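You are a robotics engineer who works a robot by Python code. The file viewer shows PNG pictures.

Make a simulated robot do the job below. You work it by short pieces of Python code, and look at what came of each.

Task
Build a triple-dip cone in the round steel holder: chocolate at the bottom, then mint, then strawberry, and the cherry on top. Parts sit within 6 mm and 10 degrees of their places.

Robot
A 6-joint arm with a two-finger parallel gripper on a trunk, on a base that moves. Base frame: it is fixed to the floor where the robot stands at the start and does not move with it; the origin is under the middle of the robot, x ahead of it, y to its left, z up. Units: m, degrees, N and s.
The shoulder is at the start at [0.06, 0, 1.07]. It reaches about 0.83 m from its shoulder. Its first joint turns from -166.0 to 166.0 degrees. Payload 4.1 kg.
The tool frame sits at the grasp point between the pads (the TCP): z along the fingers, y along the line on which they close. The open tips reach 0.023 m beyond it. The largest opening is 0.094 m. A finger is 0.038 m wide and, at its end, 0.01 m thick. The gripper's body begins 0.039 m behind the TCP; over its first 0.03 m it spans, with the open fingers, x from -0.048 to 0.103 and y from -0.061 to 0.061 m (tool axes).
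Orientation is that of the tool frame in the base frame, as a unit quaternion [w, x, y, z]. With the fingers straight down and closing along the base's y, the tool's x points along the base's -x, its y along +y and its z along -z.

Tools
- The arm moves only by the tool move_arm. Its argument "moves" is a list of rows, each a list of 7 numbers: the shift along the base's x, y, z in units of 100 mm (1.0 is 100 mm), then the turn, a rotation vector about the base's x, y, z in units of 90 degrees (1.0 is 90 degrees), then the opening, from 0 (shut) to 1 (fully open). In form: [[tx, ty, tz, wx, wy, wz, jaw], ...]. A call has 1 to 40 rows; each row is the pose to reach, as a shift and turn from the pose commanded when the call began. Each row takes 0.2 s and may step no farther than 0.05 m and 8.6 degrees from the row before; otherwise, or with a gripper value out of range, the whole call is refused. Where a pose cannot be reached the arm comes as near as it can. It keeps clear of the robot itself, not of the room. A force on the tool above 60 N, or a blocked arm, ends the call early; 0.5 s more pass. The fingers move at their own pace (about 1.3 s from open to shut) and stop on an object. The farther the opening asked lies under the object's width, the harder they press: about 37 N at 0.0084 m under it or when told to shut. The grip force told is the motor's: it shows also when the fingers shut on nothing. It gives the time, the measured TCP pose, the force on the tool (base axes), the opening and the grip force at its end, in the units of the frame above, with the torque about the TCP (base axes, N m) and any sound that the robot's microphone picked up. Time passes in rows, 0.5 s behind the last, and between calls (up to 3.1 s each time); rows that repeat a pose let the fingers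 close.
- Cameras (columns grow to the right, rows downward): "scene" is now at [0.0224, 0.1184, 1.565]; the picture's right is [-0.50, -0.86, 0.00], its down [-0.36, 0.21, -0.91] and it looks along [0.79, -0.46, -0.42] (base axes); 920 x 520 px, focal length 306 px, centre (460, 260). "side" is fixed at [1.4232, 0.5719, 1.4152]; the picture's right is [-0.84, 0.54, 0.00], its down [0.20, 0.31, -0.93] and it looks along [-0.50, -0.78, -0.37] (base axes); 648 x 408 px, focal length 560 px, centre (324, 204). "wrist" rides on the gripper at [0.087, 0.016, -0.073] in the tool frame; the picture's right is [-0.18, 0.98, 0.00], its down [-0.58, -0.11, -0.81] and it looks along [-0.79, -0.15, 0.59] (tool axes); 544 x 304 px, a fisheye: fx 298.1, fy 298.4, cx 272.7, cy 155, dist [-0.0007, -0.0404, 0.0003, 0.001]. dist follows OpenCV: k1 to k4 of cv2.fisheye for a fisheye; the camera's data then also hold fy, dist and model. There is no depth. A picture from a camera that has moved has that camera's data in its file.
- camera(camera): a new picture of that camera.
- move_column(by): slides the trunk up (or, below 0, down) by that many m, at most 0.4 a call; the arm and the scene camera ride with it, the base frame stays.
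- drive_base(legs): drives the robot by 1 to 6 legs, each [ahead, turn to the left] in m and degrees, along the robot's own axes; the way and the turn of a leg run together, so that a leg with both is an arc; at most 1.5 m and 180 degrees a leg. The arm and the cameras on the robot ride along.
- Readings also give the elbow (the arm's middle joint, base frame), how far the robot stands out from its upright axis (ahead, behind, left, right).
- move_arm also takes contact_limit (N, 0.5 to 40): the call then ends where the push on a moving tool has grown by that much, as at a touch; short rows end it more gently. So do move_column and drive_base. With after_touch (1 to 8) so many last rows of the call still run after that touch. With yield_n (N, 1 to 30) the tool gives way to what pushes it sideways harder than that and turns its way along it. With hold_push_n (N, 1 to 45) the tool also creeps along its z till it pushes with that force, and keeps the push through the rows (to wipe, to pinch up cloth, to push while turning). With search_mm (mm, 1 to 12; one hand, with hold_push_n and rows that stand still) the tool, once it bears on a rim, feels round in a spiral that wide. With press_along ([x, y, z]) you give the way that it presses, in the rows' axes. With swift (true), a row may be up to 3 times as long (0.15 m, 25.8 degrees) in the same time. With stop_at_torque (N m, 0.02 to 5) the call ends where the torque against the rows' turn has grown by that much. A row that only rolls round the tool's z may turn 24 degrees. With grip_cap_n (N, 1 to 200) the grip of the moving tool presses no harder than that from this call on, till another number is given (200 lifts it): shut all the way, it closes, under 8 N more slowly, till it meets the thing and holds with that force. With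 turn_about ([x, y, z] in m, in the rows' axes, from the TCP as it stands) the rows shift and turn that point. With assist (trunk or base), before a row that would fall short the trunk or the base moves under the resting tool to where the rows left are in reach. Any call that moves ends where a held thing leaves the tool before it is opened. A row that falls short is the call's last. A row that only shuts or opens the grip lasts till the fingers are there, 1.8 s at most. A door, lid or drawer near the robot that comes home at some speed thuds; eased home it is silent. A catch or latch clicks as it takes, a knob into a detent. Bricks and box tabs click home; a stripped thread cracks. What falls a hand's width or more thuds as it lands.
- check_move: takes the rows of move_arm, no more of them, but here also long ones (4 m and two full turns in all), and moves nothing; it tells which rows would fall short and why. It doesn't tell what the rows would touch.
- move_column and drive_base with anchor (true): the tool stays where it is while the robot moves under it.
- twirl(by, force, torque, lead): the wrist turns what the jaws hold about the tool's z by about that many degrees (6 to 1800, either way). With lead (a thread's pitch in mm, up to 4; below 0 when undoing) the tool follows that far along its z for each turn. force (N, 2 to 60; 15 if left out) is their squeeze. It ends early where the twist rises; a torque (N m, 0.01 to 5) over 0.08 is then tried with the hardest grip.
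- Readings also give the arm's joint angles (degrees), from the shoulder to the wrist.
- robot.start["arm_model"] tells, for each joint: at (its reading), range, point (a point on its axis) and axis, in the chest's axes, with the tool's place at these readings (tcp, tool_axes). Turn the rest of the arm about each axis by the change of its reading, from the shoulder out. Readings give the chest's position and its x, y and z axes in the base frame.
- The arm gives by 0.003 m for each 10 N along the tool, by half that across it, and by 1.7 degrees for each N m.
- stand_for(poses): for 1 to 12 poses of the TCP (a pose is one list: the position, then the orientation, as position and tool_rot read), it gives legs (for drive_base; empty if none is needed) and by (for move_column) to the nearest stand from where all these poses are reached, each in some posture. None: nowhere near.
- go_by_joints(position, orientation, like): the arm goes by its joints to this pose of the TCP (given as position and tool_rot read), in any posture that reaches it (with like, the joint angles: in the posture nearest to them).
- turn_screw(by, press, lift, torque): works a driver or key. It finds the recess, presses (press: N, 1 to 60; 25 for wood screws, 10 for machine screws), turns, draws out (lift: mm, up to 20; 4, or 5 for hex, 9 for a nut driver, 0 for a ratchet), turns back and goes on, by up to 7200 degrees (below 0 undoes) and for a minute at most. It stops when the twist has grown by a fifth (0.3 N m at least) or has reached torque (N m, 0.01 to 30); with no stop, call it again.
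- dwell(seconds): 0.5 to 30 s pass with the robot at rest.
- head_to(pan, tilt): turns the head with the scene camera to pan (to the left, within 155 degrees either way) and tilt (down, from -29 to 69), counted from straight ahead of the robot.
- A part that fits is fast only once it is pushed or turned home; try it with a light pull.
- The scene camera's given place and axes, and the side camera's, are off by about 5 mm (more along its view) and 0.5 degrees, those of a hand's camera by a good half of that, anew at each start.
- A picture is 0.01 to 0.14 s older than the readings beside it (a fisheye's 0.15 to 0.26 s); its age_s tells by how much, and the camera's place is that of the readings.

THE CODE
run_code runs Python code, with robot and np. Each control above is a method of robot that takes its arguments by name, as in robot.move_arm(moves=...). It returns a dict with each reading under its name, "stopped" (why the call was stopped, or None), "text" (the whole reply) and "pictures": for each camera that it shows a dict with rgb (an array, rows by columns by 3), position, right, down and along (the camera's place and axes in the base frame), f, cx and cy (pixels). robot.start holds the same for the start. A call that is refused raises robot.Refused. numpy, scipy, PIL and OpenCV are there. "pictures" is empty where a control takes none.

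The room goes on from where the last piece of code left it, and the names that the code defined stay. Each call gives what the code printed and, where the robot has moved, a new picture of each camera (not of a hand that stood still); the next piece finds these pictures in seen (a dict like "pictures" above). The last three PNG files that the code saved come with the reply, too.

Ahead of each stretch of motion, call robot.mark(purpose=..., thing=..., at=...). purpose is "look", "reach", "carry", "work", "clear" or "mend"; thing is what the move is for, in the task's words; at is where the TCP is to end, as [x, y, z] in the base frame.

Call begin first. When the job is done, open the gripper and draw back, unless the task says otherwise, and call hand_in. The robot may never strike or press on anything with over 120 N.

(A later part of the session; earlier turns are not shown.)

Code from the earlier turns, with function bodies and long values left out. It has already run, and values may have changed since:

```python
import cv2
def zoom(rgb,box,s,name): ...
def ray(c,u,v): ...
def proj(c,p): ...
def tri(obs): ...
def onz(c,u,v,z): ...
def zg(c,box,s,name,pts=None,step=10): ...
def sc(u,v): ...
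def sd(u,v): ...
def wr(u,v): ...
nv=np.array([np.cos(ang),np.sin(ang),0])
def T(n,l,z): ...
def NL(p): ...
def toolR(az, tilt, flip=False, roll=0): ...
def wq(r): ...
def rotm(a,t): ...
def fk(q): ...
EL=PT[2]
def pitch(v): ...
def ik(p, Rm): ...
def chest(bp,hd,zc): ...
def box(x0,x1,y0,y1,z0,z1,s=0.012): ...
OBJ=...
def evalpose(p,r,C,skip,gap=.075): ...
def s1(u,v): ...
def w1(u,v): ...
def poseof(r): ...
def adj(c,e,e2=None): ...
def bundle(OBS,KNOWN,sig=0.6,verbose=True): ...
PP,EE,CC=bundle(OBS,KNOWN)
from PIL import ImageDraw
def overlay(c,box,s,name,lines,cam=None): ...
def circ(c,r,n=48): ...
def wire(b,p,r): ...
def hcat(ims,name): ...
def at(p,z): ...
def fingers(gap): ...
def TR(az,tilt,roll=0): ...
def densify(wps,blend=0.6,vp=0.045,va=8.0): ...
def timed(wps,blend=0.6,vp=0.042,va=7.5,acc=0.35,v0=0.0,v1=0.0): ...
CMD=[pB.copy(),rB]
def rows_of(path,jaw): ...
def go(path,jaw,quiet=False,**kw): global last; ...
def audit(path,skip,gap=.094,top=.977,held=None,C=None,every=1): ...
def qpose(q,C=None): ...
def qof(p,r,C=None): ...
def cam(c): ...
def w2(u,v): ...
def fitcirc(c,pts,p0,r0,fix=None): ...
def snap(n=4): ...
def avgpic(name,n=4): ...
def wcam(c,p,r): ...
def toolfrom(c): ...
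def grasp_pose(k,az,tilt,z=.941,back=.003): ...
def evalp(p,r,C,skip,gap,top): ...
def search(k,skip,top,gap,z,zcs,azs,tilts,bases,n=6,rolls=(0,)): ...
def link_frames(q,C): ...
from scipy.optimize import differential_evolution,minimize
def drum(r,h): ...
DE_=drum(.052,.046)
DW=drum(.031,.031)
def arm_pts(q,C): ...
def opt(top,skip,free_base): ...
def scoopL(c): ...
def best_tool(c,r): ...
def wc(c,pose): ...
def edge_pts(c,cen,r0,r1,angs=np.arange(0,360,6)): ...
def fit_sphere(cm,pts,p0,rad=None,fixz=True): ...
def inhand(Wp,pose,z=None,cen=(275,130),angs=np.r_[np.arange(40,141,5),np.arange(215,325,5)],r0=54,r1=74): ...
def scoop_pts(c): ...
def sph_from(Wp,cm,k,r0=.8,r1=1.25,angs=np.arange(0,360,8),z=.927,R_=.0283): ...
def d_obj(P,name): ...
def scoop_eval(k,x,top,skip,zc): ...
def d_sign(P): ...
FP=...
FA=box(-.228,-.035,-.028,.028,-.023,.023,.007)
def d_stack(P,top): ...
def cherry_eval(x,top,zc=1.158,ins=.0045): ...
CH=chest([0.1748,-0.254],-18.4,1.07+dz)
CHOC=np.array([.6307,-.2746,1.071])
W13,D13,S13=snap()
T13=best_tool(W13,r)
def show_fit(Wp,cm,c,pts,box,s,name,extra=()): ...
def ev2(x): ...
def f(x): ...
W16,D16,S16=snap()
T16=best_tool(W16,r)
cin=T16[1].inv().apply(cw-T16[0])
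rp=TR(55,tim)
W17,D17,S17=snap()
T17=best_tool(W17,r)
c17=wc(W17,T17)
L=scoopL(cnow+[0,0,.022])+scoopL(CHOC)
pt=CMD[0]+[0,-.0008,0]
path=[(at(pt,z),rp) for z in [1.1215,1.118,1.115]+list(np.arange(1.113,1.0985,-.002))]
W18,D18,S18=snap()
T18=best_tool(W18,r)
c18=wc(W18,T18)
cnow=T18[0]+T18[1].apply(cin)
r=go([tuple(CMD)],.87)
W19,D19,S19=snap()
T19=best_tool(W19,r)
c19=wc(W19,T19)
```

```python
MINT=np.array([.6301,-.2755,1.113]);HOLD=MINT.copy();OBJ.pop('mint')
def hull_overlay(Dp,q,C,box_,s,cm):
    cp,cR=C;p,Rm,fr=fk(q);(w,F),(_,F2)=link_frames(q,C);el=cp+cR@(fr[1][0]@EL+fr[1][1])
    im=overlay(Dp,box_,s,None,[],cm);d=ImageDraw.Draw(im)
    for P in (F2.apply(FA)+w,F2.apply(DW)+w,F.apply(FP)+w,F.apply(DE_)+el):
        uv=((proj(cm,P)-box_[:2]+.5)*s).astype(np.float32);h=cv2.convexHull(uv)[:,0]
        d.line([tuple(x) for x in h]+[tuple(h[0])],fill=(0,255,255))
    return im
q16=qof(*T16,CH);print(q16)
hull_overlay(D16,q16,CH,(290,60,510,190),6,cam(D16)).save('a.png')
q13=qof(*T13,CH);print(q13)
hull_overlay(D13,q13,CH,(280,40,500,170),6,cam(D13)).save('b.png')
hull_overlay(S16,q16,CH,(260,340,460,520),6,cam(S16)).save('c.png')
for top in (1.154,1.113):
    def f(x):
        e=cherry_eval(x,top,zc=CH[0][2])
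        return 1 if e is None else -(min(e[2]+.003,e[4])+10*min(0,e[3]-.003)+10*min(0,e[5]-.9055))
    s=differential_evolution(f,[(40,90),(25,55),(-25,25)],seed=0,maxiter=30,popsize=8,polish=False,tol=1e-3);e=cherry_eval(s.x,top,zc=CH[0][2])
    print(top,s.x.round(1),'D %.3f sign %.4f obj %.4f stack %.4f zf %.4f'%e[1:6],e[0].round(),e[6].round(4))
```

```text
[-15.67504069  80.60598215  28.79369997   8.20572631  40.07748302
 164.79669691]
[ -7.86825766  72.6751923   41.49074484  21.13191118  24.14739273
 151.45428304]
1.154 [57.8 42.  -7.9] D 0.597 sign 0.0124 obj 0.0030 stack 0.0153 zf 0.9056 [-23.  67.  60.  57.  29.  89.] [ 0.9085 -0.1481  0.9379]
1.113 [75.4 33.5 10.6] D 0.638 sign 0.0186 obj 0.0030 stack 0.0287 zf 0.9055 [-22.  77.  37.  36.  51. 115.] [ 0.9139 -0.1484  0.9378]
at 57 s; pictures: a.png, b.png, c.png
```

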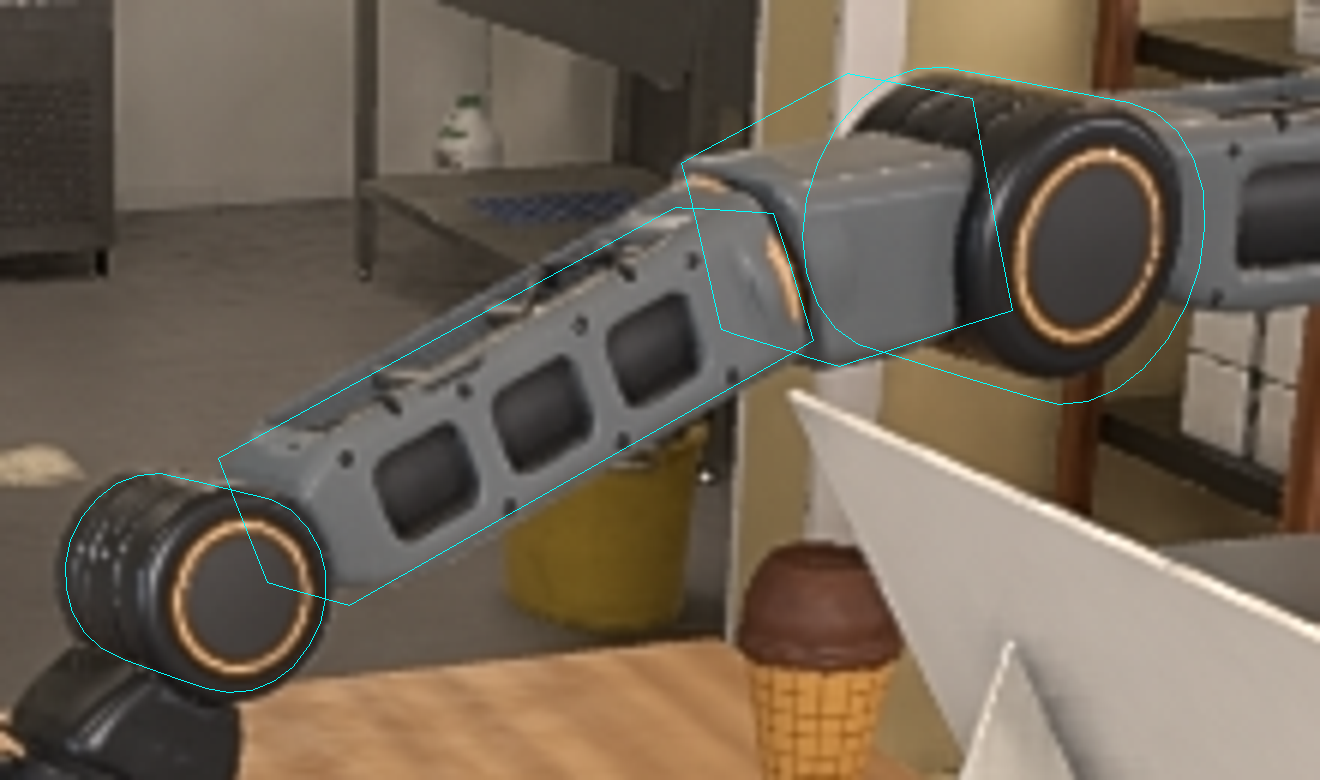

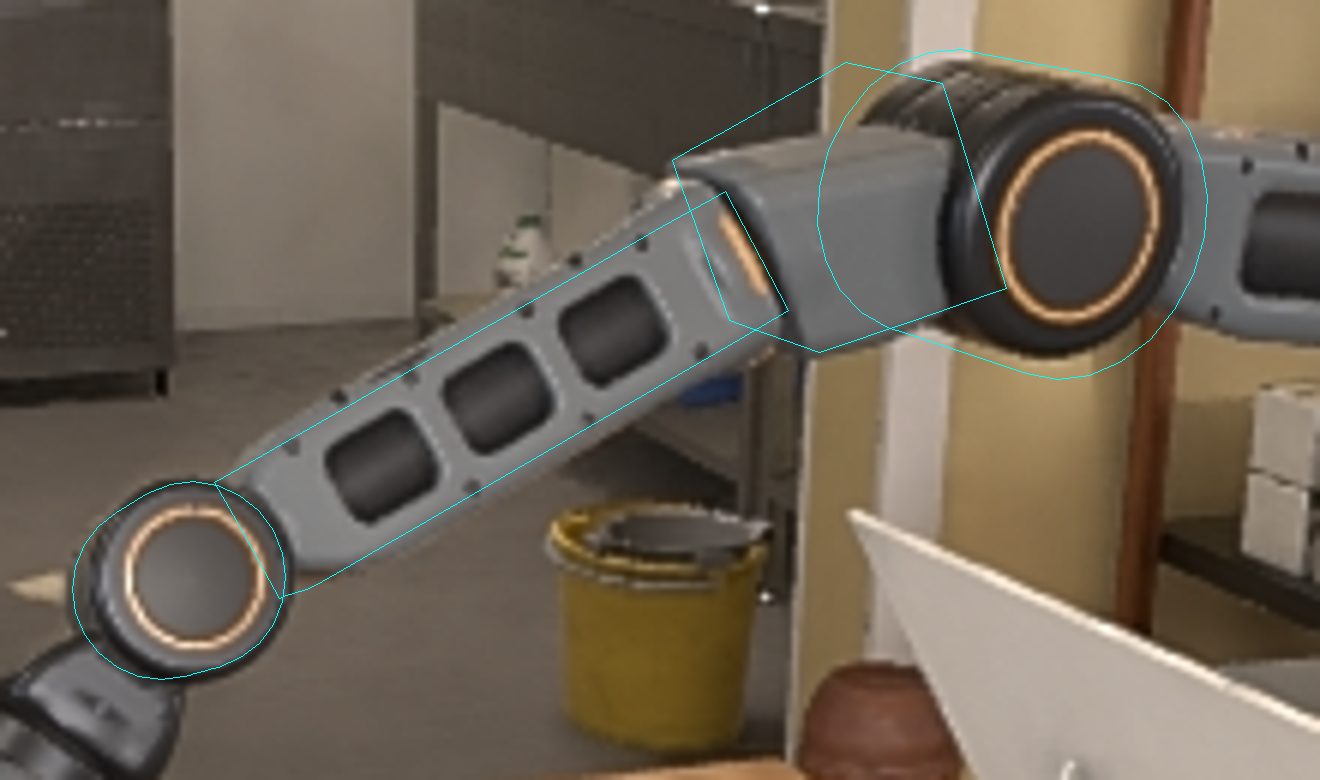

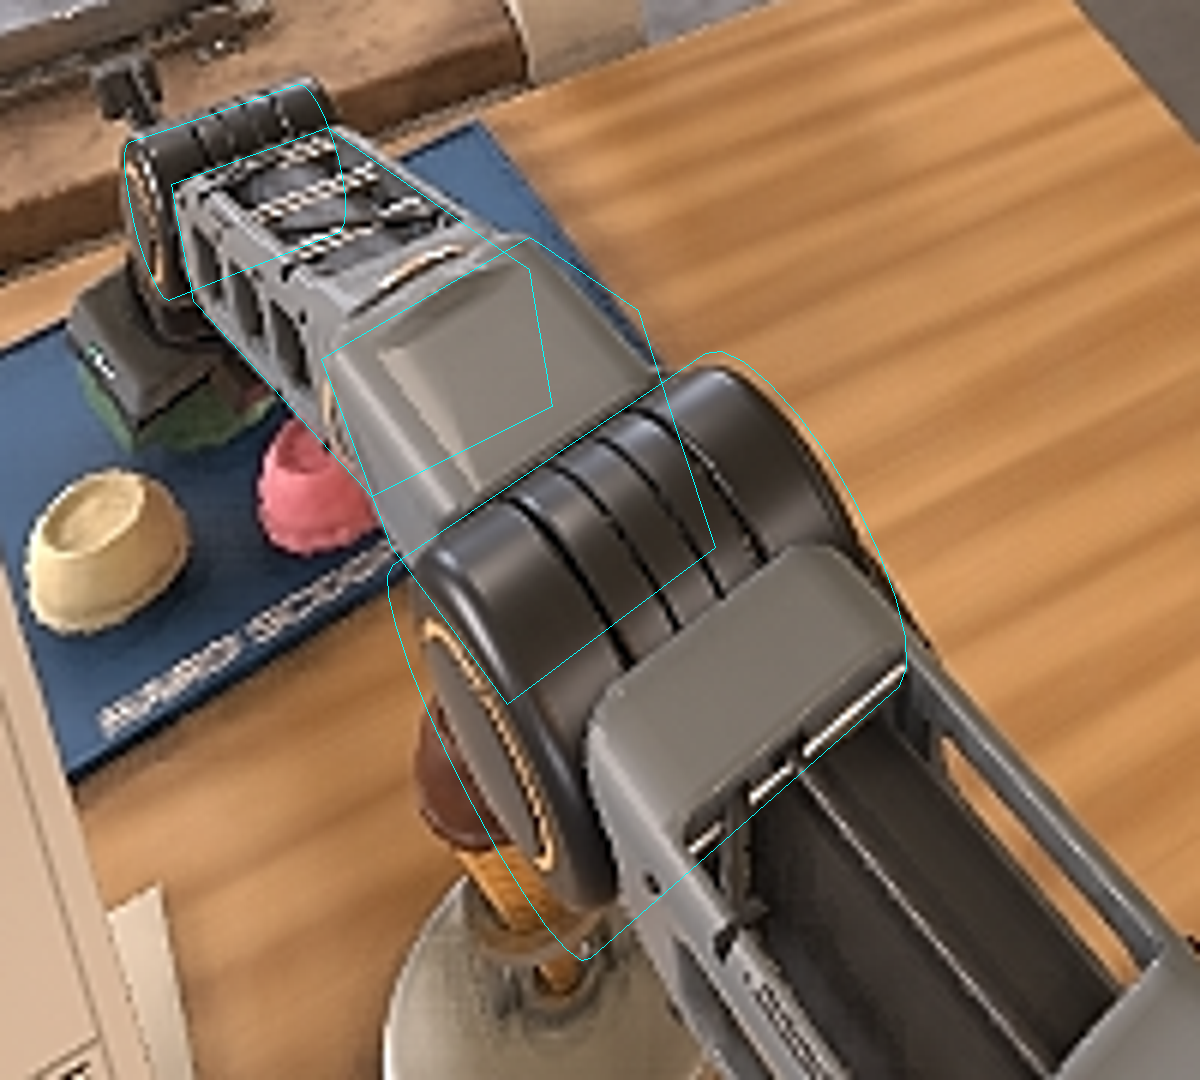

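```python
FA=np.array([[x,y,z] for x in np.arange(-.228,-.034,.007) for y,z in [(a*.027,b*.022) for a in(-1,1) for b in(-1,-.5,0,.5,1)]+[(a*.022,b*.026) for b in(-1,1) for a in(-1,-.5,0,.5,1)]])
PP['straw']=OBJ['straw'].copy()
best=[]
for az in range(40,101,5):
    for tilt in range(10,41,5):
        rr=TR(az,tilt);cx=-min(.011,.017*np.tan(np.radians(tilt)));p=at(PP['straw'],.927)-rr.apply([cx,0,.014]);e=evalp(p,rr,CH,['straw'],.08,1.113)
        if e and e[1]<.645: best.append((round(min(e[3],(e[4]-.01)/2),4),az,tilt,round(e[1],3),round(e[2],3),round(e[3],3),round(e[4],3),e[0].round().tolist()))
best.sort(key=lambda x:-x[0])
for b in best[:14]: print('   ',[float(x) for x in b[:7]],b[7])
azs,tis=70,20
CINS=np.array([-.006,0,.014]);rgs=TR(azs,tis);pgs=at(PP['straw'],.927)-rgs.apply(CINS)
pres=pgs+[0,0,.042]
p=CMD[0]
wps=[tuple(CMD),(p+[0,0,.07],rp),(T(.79,-.09,1.175),TR(61,26)),(pres+[0,0,.06]-nv*.02,rgs),(pres,rgs)]
path=timed(wps,blend=.45,vp=.042,acc=.3);audit(path+[(pgs,rgs)],['straw'],gap=.082,top=1.113)
print(robot.check_move(moves=rows_of(path+[(pgs,rgs)],.87))['text'])
```

```text
[0.0301, 80.0, 15.0, 0.627, 0.113, 0.031, 0.07] [-11.0, 71.0, 45.0, 16.0, 60.0, 101.0]
    [0.0277, 80.0, 10.0, 0.632, 0.103, 0.031, 0.065] [-13.0, 72.0, 42.0, 11.0, 63.0, 105.0]
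    [0.0277, 85.0, 15.0, 0.631, 0.114, 0.029, 0.065] [-11.0, 72.0, 43.0, 16.0, 63.0, 96.0]
    [0.0275, 80.0, 20.0, 0.623, 0.122, 0.028, 0.073] [-10.0, 70.0, 48.0, 23.0, 58.0, 96.0]
    [0.0274, 75.0, 15.0, 0.623, 0.112, 0.027, 0.072] [-12.0, 70.0, 47.0, 16.0, 58.0, 106.0]
    [0.0272, 75.0, 10.0, 0.629, 0.103, 0.027, 0.067] [-13.0, 71.0, 44.0, 10.0, 61.0, 110.0]
    [0.0264, 75.0, 20.0, 0.618, 0.121, 0.026, 0.075] [-10.0, 69.0, 51.0, 23.0, 55.0, 101.0]
    [0.0263, 85.0, 10.0, 0.634, 0.104, 0.034, 0.063] [-13.0, 73.0, 40.0, 11.0, 64.0, 100.0]
    [0.0251, 85.0, 20.0, 0.628, 0.123, 0.025, 0.067] [-10.0, 71.0, 45.0, 22.0, 61.0, 92.0]
    [0.0251, 90.0, 15.0, 0.635, 0.114, 0.028, 0.06] [-11.0, 73.0, 40.0, 16.0, 65.0, 92.0]
    [0.0244, 90.0, 10.0, 0.637, 0.105, 0.032, 0.059] [-13.0, 74.0, 38.0, 11.0, 66.0, 96.0]
    [0.0241, 80.0, 25.0, 0.619, 0.132, 0.024, 0.074] [-9.0, 69.0, 50.0, 29.0, 57.0, 91.0]
    [0.0233, 70.0, 15.0, 0.62, 0.11, 0.023, 0.073] [-12.0, 69.0, 49.0, 16.0, 56.0, 111.0]
    [0.0233, 90.0, 20.0, 0.633, 0.124, 0.023, 0.06] [-10.0, 73.0, 41.0, 22.0, 65.0, 88.0]
0 [ 0.683 -0.092  1.116] [ -9   5 128  44  34  97] sign arm 0.201 hand 0.080 | purple 0.261 | stack arm 0.134 hand 0.010 | zmin 1.087 
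1 [ 0.683 -0.092  1.135] [ -8   2 126  41  37 101] sign arm 0.210 hand 0.086 | purple 0.273 | stack arm 0.150 hand 0.015 | zmin 1.106 
2 [ 0.686 -0.092  1.166] [ -8   0 123  36  41 106] sign arm 0.226 hand 0.096 | purple 0.289 | stack arm 0.176 hand 0.031 | zmin 1.136 
3 [ 0.722 -0.091  1.178] [ -8   6 113  32  46 109] sign arm 0.218 hand 0.080 | purple 0.272 | stack arm 0.184 hand 0.035 | zmin 1.148 
4 [ 0.763 -0.09   1.176] [ -8  14 103  29  50 109] sign arm 0.206 hand 0.064 | purple 0.244 | stack arm 0.187 hand 0.041 | zmin 1.146 
5 [ 0.8   -0.087  1.161] [ -8  22  94  27  52 109] sign arm 0.190 hand 0.062 | purple 0.212 | stack arm 0.185 hand 0.057 | zmin 1.132 
6 [ 0.828 -0.08   1.131] [ -9  29  87  26  52 108] sign arm 0.168 hand 0.071 | purple 0.174 | stack arm 0.171 hand 0.069 | zmin 1.103 
7 [ 0.854 -0.073  1.101] [-10  37  80  24  53 108] sign arm 0.152 hand 0.083 | purple 0.138 | stack arm 0.163 hand 0.085 | zmin 1.072 
8 [ 0.88  -0.066  1.07 ] [-10  45  71  23  55 108] sign arm 0.144 hand 0.100 | purple 0.104 | stack arm 0.152 hand 0.106 | zmin 1.042 
9 [ 0.903 -0.061  1.038] [-11  53  63  21  56 107] sign arm 0.137 hand 0.119 | purple 0.074 | stack arm 0.134 hand 0.125 | zmin 1.010 
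10 [ 0.915 -0.06   1.009] [-11  58  58  21  56 107] sign arm 0.129 hand 0.136 | purple 0.052 | stack arm 0.117 hand 0.133 | zmin 0.981 
11 [ 0.921 -0.06   0.991] [-11  62  55  22  56 107] sign arm 0.125 hand 0.148 | purple 0.041 | stack arm 0.105 hand 0.138 | zmin 0.963 
12 [ 0.923 -0.06   0.984] [-10  63  54  22  56 107] sign arm 0.124 hand 0.153 | purple 0.038 | stack arm 0.101 hand 0.141 | zmin 0.956 
13 [ 0.923 -0.06   0.942] [-10  67  53  22  52 105] sign arm 0.119 hand 0.166 | purple 0.023 | stack arm 0.076 hand 0.141 | zmin 0.914 
every row is in reach
at 57 s; pictures: scene, wrist, side
```

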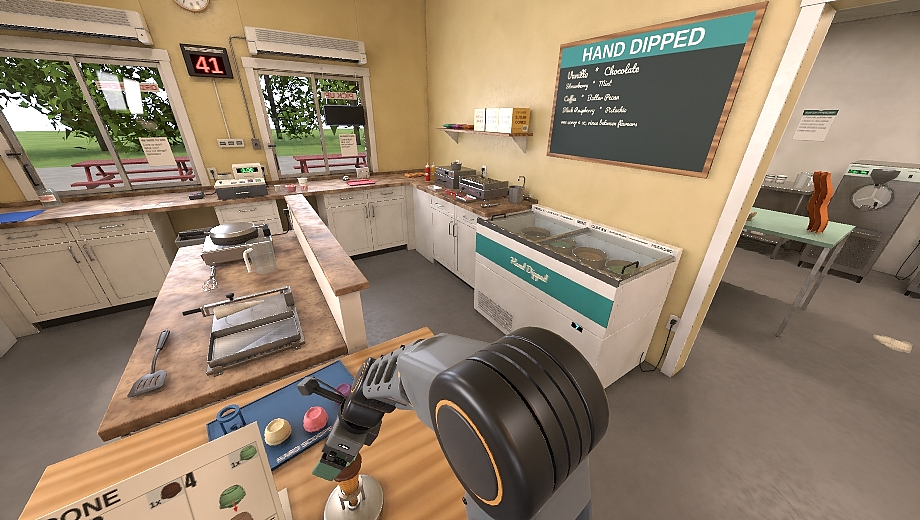

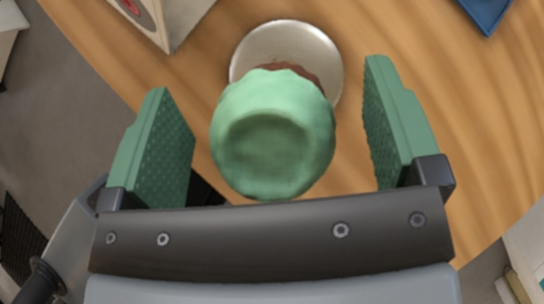

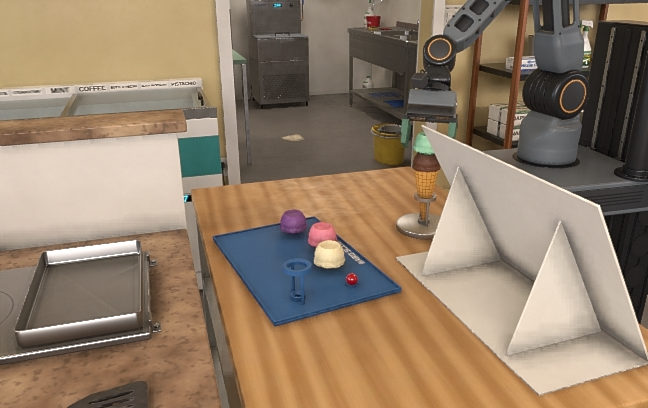

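```python
wps=[tuple(CMD),(p+[0,0,.078],rp),(T(.79,-.09,1.18),TR(61,26)),(pres+[0,0,.06]-nv*.02,rgs),(pres,rgs)]
path=timed(wps,blend=.4,vp=.042,acc=.28)
robot.mark(purpose="reach",thing="strawberry scoop",at=list(map(float,pgs)))
r=go(path,.87)
W20,D20,S20=snap();T20=best_tool(W20,r);c20=wc(W20,T20);print(T20[0],CMD[0])
uv=proj(c20,at(PP['straw'],.927));pts=edge_pts(W20,uv,40,62)
x,e=fit_sphere(c20,pts,at(PP['straw'],.927));print(x,e)
show_fit(W20,c20,np.r_[x[:2],.949],pts,(150,0,410,220),5,'a.png',scoopL(OBJ['van'])[:2])
L=scoopL(MINT)[:2]
hcat([overlay(D20,(390,100,460,240),7,None,L,cam(D20)),overlay(S20,(300,410,390,520),9,None,L,cam(S20))],'c.png')
```

```text
t: 60.0
position: [0.8753, -0.3083, 0.9839]
tool_rot: [-0.081, 0.876, 0.45, 0.155]
wrist_force: [-0.1, -1.2, -1.1]
torque: [0.01, -0.03, 0.02]
finger_gap: 0.082
grasp_force: 0.2
joint angles: [-10.5, 63.3, 0.0, 53.1, 21.6, 55.9, 106.9]
elbow: [0.522, -0.3155, 1.2669]
joints allow a turn about the tool's z of: [60.0, -280.0]
trunk travel left (down, up): [-0.589, 0.001]
robot x, y, heading: [0.1733, -0.2514, -18.5]
stands out: [0.739, 0.257, 0.268, 0.268]
chest position: [0.1755, -0.255, 1.1585]
chest axes: [[0.9495, -0.3137, -0.0001], [0.3137, 0.9495, -0.0001], [0.0001, 0.0001, 1.0]]
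head pan, tilt: [-30.2, 24.7]
err mm [ 3.  -0.5 -0.3] deg [0.19 0.03 0.1 ]
[ 0.87521874 -0.30706927  0.98305488] [ 0.87229594 -0.30780983  0.98420782]
[ 0.87385795 -0.30697979  0.03006026] 0.87791931818599
at 60 s; pictures: scene, wrist, side, a.png, c.png
```

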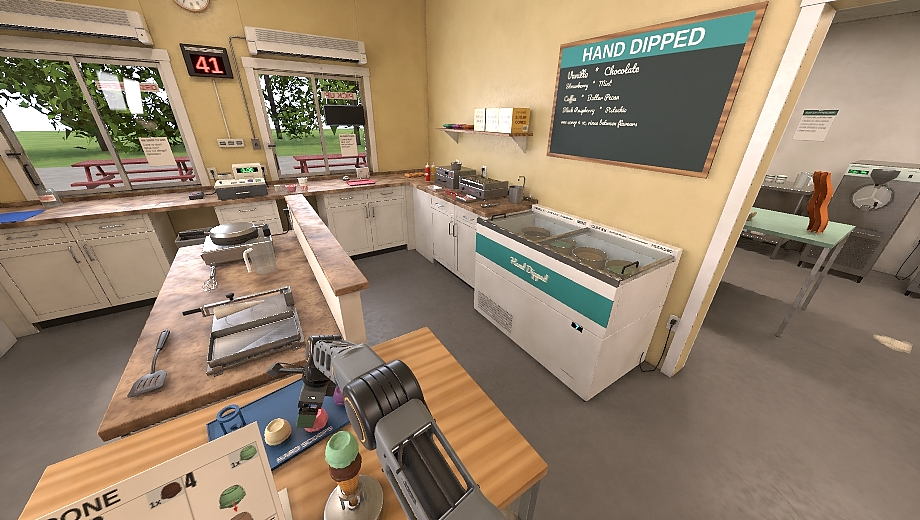

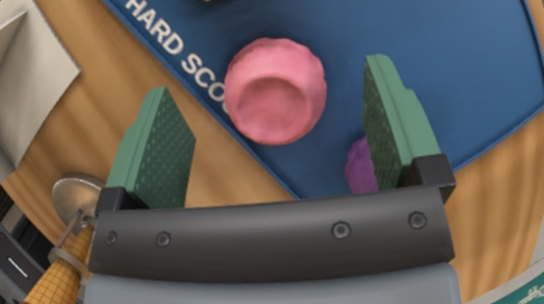

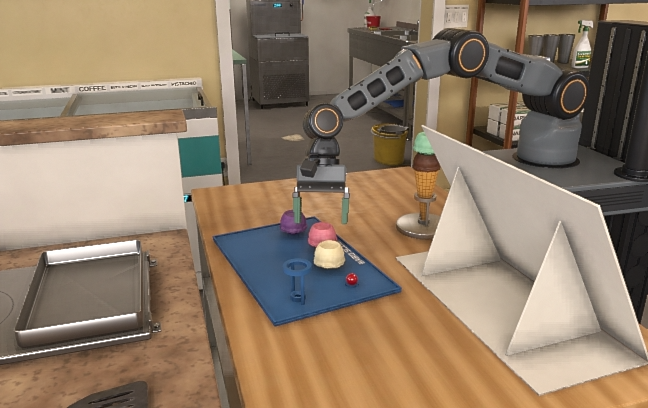

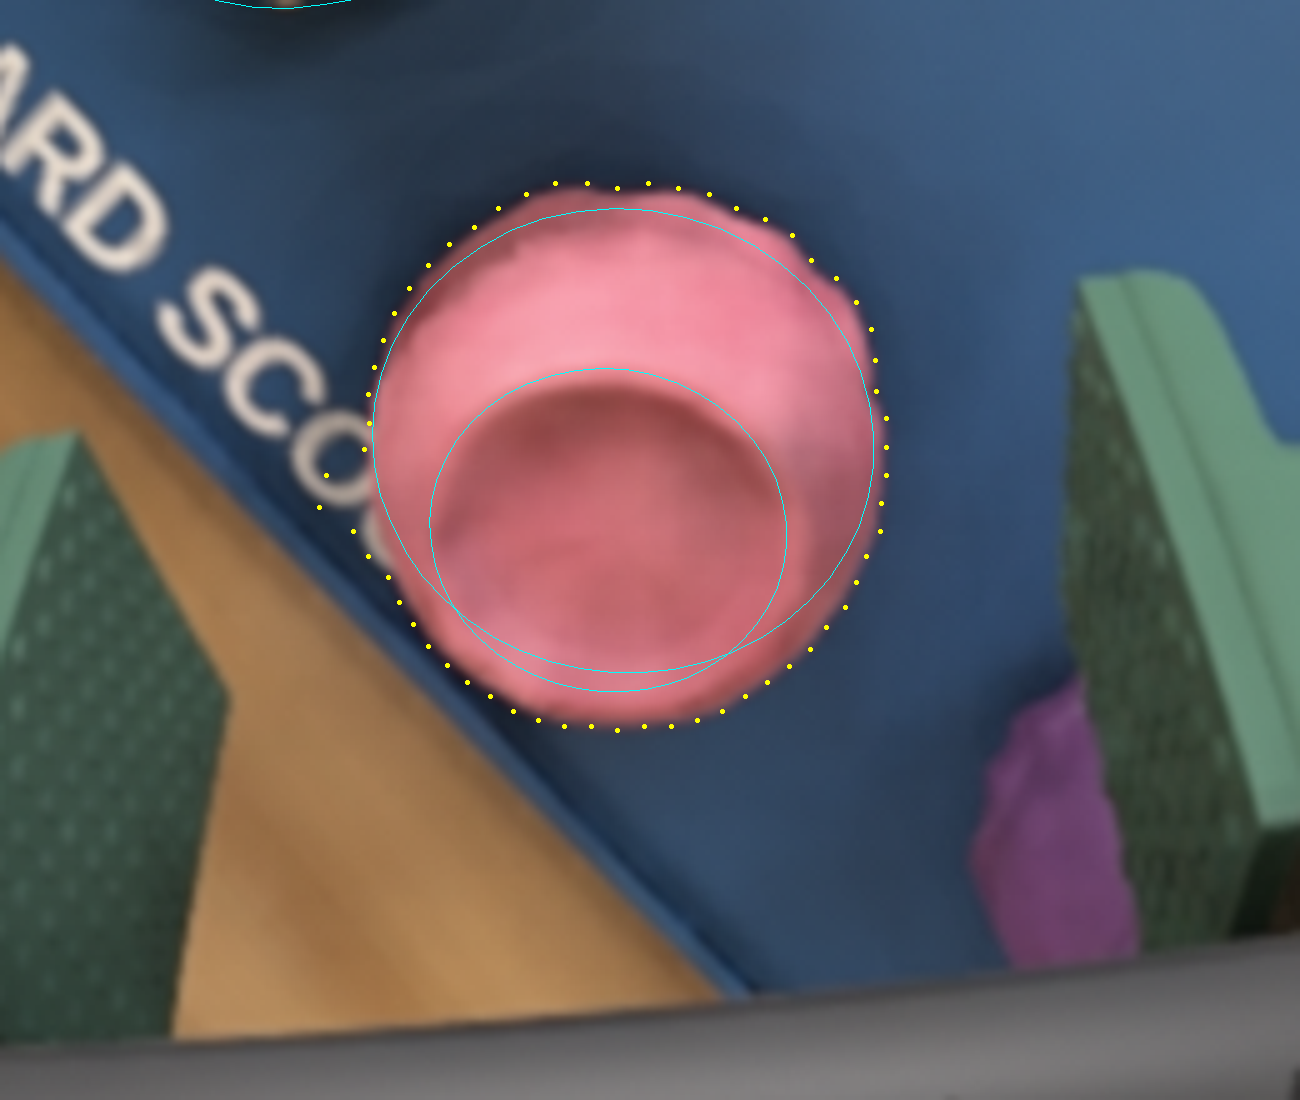

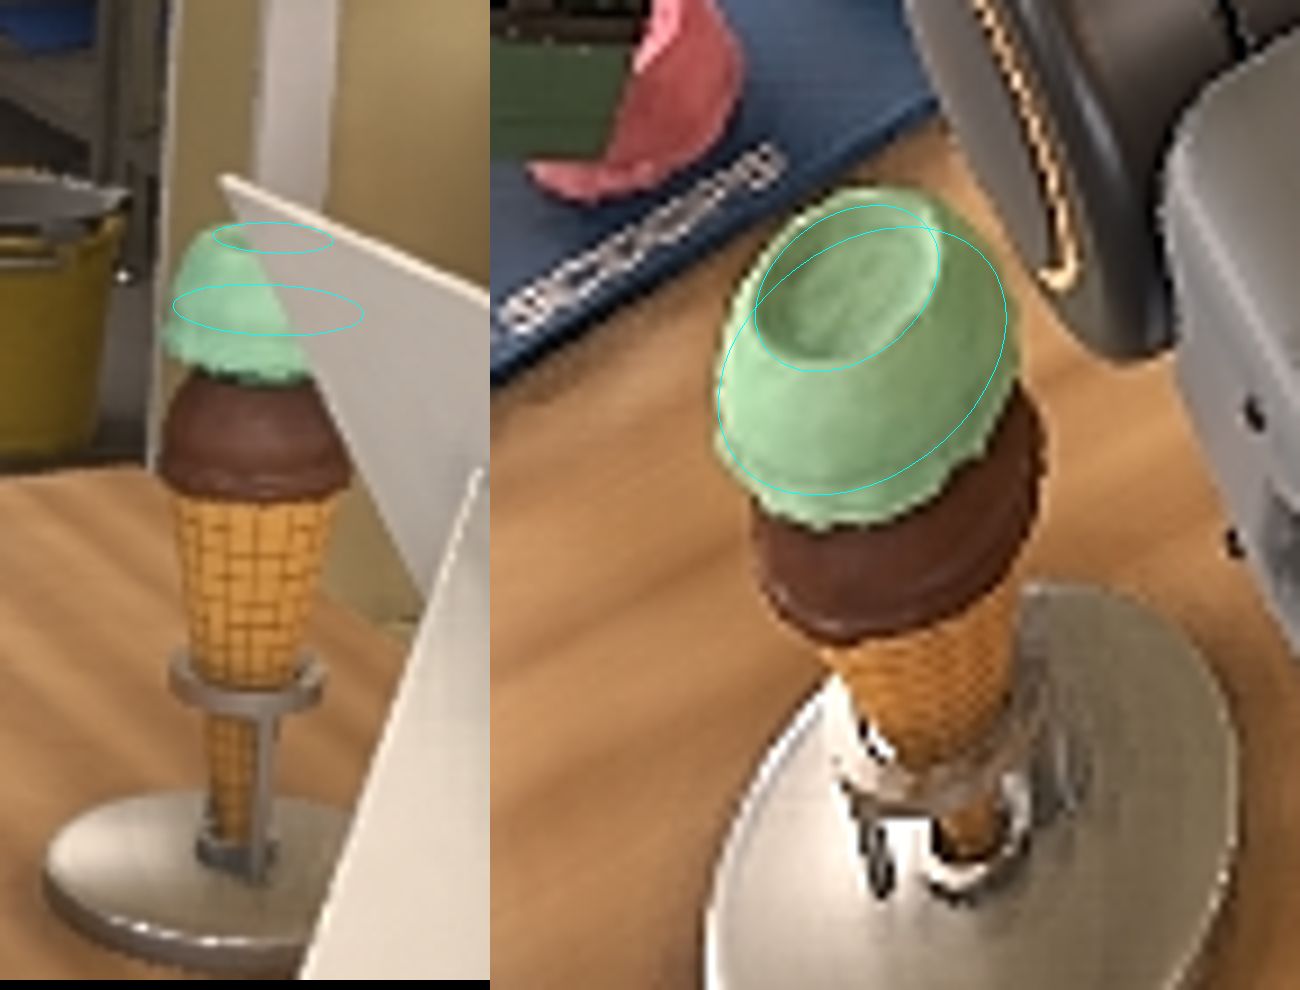

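```python
CMD[0]=CMD[0]+[.002,0,-.0004]
PP['straw']=np.array([.8736,-.3075,.9495]);OBJ['straw']=PP['straw']
pg=at(PP['straw'],.927)-rgs.apply(CINS)-0.5*(T20[0]-CMD[0])
path=timed([tuple(CMD),(pg+[0,0,.018],rgs),(pg,rgs)],blend=.3,vp=.018,acc=.4)
r=go(path+[(pg,rgs)],[.87]*(len(path)-2)+[.84,.79,0],grip_cap_n=10)
W21,D21,S21=snap();T21=best_tool(W21,r);c21=wc(W21,T21);print(T21[0],CMD[0])
overlay(W21,(150,20,400,220),5,'a.png',scoopL(PP['straw'])[:2],c21)
cw=at(PP['straw'],.927);cin=T21[1].inv().apply(cw-T21[0]);print(cin)
```

```text
t: 63.0
position: [0.872, -0.3082, 0.9433]
tool_rot: [-0.081, 0.876, 0.449, 0.155]
wrist_force: [1.3, 0.1, -0.4]
torque: [-0.03, 0.01, 0.02]
finger_gap: 0.0565
grasp_force: 6.8
joint angles: [-10.4, 67.1, 0.0, 53.1, 22.7, 52.5, 105.1]
elbow: [0.5326, -0.3159, 1.2462]
joints allow a turn about the tool's z of: [60.0, -270.0]
trunk travel left (down, up): [-0.589, 0.001]
robot x, y, heading: [0.1733, -0.2514, -18.5]
stands out: [0.735, 0.257, 0.268, 0.268]
chest position: [0.1754, -0.2549, 1.1585]
chest axes: [[0.9495, -0.3137, 0.0], [0.3137, 0.9495, -0.0001], [0.0001, 0.0001, 1.0]]
head pan, tilt: [-30.2, 24.7]
err mm [-1.6 -1.   0.7] deg [0.21 0.04 0.  ]
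[ 0.87276907 -0.30778997  0.94224383] [ 0.87363453 -0.30718011  0.94258429]
[-0.00456727  0.00054233  0.01456004]
at 63 s; pictures: scene, wrist, side, a.png
```

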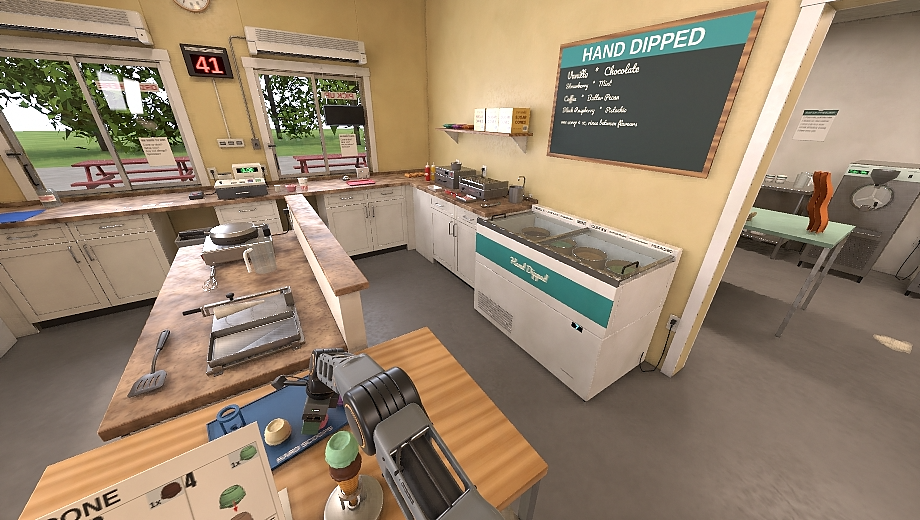

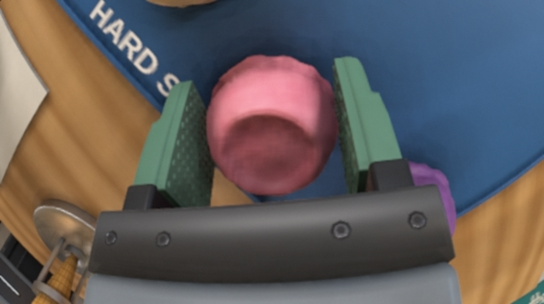

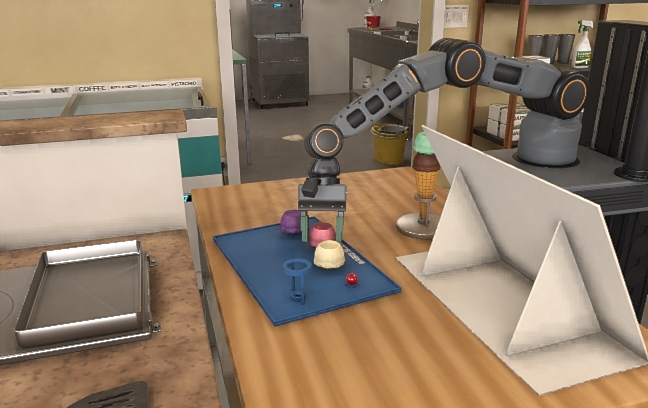

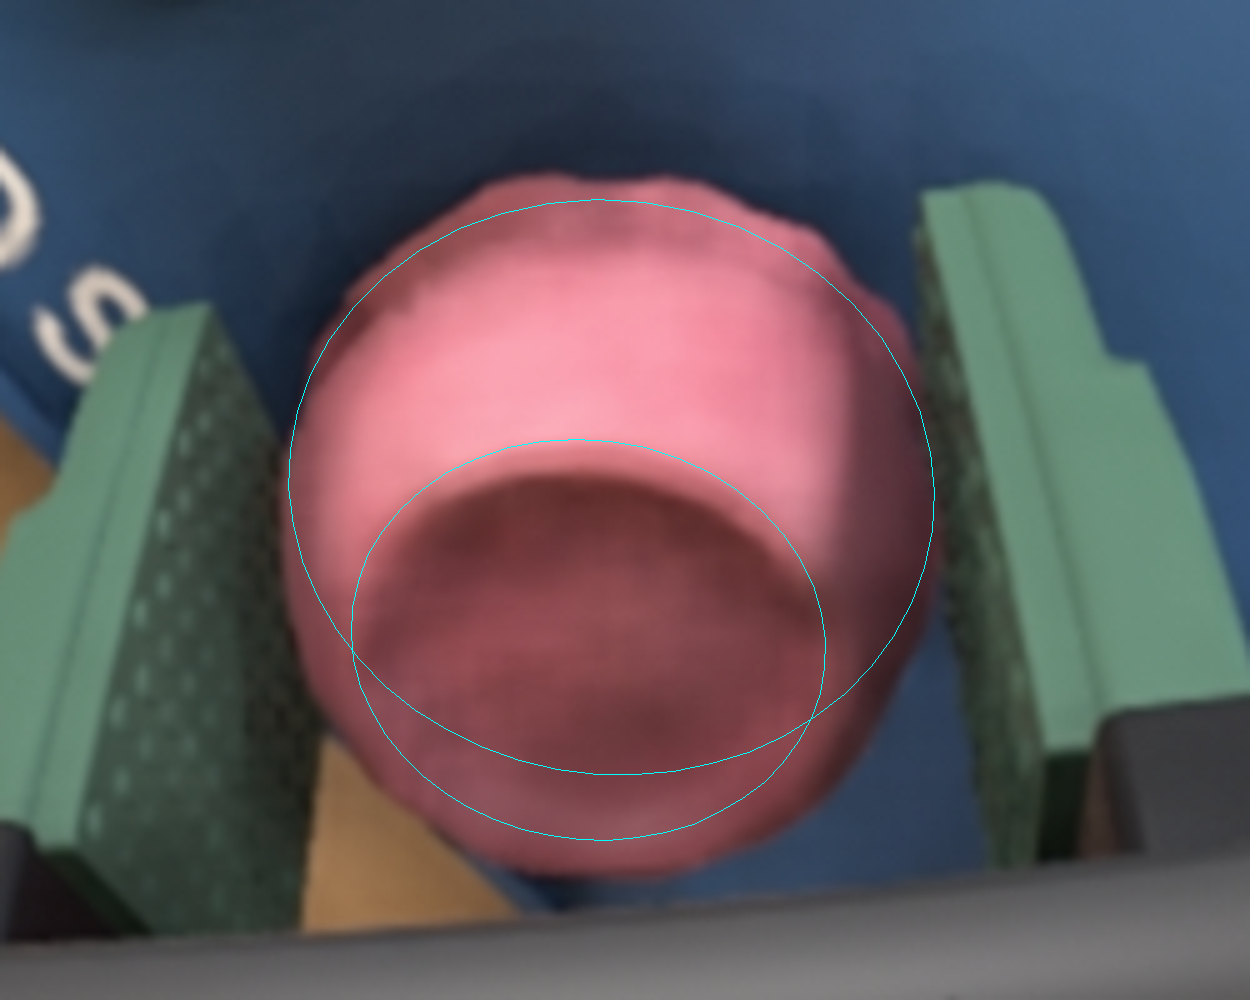

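```python
cin=np.array([-.0052,.0002,.0144]);cw=T21[0]+T21[1].apply(cin)
held=T21[1].inv().apply(scoop_pts(cw)-T21[0])
rp=TR(64,tis)
php=at(MINT,1.1135+.024+.010)-rp.apply(cin)
p=CMD[0]
wps=[tuple(CMD),(p+[0,0,.07],rgs),(T(.86,-.078,1.125),TR(68,tis)),(T(.775,-.094,1.195),TR(66,tis)),(at(php,1.193),rp),(php,rp)]
path=timed(wps,blend=.4,vp=.038,acc=.25);audit(path,['straw'],gap=.057,top=1.1135,held=held)
ck=robot.check_move(moves=rows_of(path+[(php-[0,0,.03],rp)],0))['text'];print(ck)
```

```text
0 [ 0.924 -0.059  0.948] [-11  67  53  22  53 106] sign arm 0.119 hand 0.163 | van 0.024 | stack arm 0.079 hand 0.142 | zmin 0.909 
1 [ 0.924 -0.059  0.963] [-11  65  53  22  54 106] sign arm 0.120 hand 0.158 | van 0.027 | stack arm 0.088 hand 0.142 | zmin 0.924 
2 [ 0.924 -0.059  0.988] [-11  63  54  21  56 107] sign arm 0.124 hand 0.151 | van 0.035 | stack arm 0.102 hand 0.142 | zmin 0.949 
3 [ 0.918 -0.061  1.021] [-10  58  56  21  58 108] sign arm 0.133 hand 0.135 | van 0.058 | stack arm 0.123 hand 0.137 | zmin 0.982 
4 [ 0.9   -0.066  1.054] [-10  51  63  21  57 108] sign arm 0.146 hand 0.117 | purple 0.090 | stack arm 0.145 hand 0.124 | zmin 1.015 
5 [ 0.882 -0.072  1.087] [-10  45  69  21  58 109] sign arm 0.155 hand 0.103 | purple 0.121 | stack arm 0.165 hand 0.110 | zmin 1.047 
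6 [ 0.862 -0.077  1.119] [-10  38  74  20  59 110] sign arm 0.167 hand 0.089 | purple 0.155 | stack arm 0.184 hand 0.101 | zmin 1.079 
7 [ 0.836 -0.083  1.145] [-10  32  81  20  59 110] sign arm 0.179 hand 0.084 | purple 0.188 | stack arm 0.194 hand 0.090 | zmin 1.105 
8 [ 0.807 -0.088  1.169] [ -9  25  87  20  59 111] sign arm 0.194 hand 0.075 | purple 0.221 | stack arm 0.203 hand 0.072 | zmin 1.129 
9 [ 0.776 -0.093  1.19 ] [ -9  18  93  20  60 112] sign arm 0.212 hand 0.076 | purple 0.255 | stack arm 0.215 hand 0.062 | zmin 1.151 
10 [ 0.739 -0.094  1.194] [-10  11 102  20  58 112] sign arm 0.219 hand 0.085 | purple 0.280 | stack arm 0.213 hand 0.048 | zmin 1.155 
11 [ 0.705 -0.094  1.193] [-10   5 110  20  56 113] sign arm 0.226 hand 0.093 | van 0.301 | stack arm 0.210 hand 0.040 | zmin 1.154 
12 [ 0.684 -0.095  1.183] [-11   2 115  21  53 113] sign arm 0.225 hand 0.098 | van 0.307 | stack arm 0.202 hand 0.030 | zmin 1.144 
13 [ 0.681 -0.095  1.169] [-11   3 117  21  51 112] sign arm 0.216 hand 0.096 | van 0.299 | stack arm 0.188 hand 0.016 | zmin 1.129 
14 [ 0.681 -0.095  1.163] [-11   3 118  22  50 111] sign arm 0.212 hand 0.094 | van 0.295 | stack arm 0.183 hand 0.010 | zmin 1.123 
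every row is in reach
at 63 s; pictures: scene, wrist, side
```

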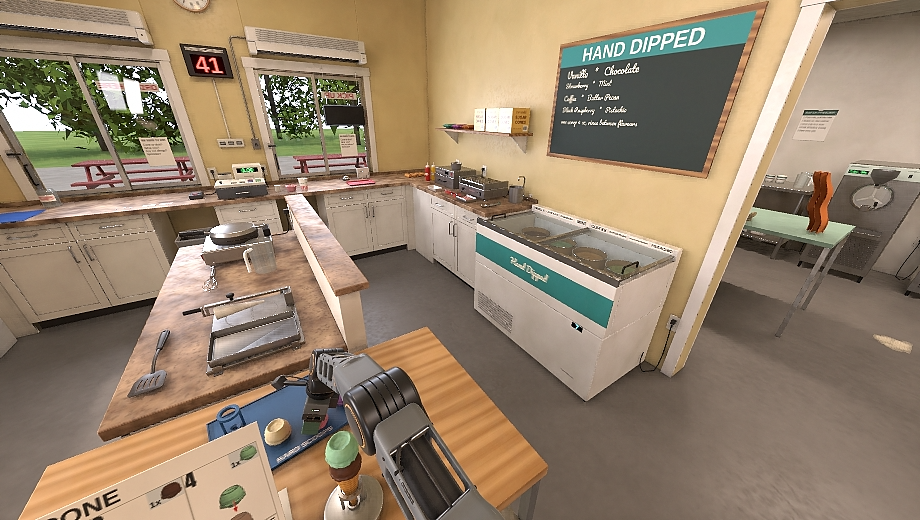

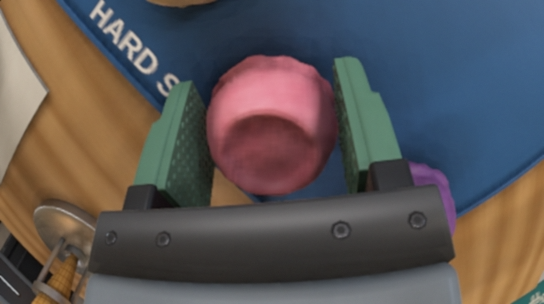

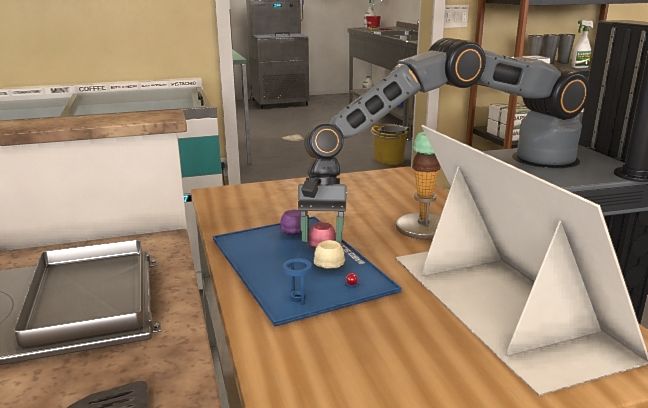

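```python
robot.mark(purpose="carry",thing="strawberry scoop",at=list(map(float,php-[0,0,.015])))
r=go(path,0)
W22,D22,S22=snap();T22=best_tool(W22,r);c22=wc(W22,T22);print(T22[0],CMD[0])
cnow=T22[0]+T22[1].apply(cin);print(cnow,MINT)
L=scoopL(cnow+[0,0,.022])[:2]+[circ(MINT-[0,0,.033],.030),circ(CHOC-[0,0,.033],.030),circ(at([.6308,-.2740],.909),.059)]
overlay(W22,(150,0,400,210),5,'a.png',L,c22)
L=scoopL(cnow+[0,0,.022])+scoopL(MINT)
hcat([overlay(D22,(395,80,465,190),9,None,L,cam(D22)),overlay(S22,(295,385,385,495),9,None,L,cam(S22))],'b.png')
hcat([overlay(D22,(395,80,465,190),9,None,[],cam(D22)),overlay(S22,(295,385,385,495),9,None,[],cam(S22))],'c.png')
```

```text
t: 66.4
position: [0.6274, -0.2757, 1.1631]
tool_rot: [-0.074, 0.897, 0.405, 0.161]
wrist_force: [0.3, -0.1, -1.0]
torque: [0.0, 0.06, 0.01]
finger_gap: 0.0565
grasp_force: 6.9
joint angles: [-10.5, 2.5, 0.0, 118.2, 22.3, 49.9, 110.6]
elbow: [0.2799, -0.2815, 1.4717]
joints allow a turn about the tool's z of: [60.0, -280.0]
trunk travel left (down, up): [-0.589, 0.001]
robot x, y, heading: [0.1733, -0.2514, -18.5]
stands out: [0.497, 0.257, 0.268, 0.268]
chest position: [0.1754, -0.255, 1.1585]
chest axes: [[0.9495, -0.3137, -0.0001], [0.3137, 0.9495, -0.0001], [0.0001, 0.0, 1.0]]
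head pan, tilt: [-30.2, 24.7]
err mm [-2.5 -0.3  0.3] deg [ 0.4  -0.17  0.32]
[ 0.62774485 -0.27477417  1.16288673] [ 0.62992494 -0.27539584  1.16281008]
[ 0.62796459 -0.27479157  1.14757688] [ 0.6301 -0.2755  1.113 ]
at 66 s; pictures: scene, wrist, side, a.png, b.png, c.png
```

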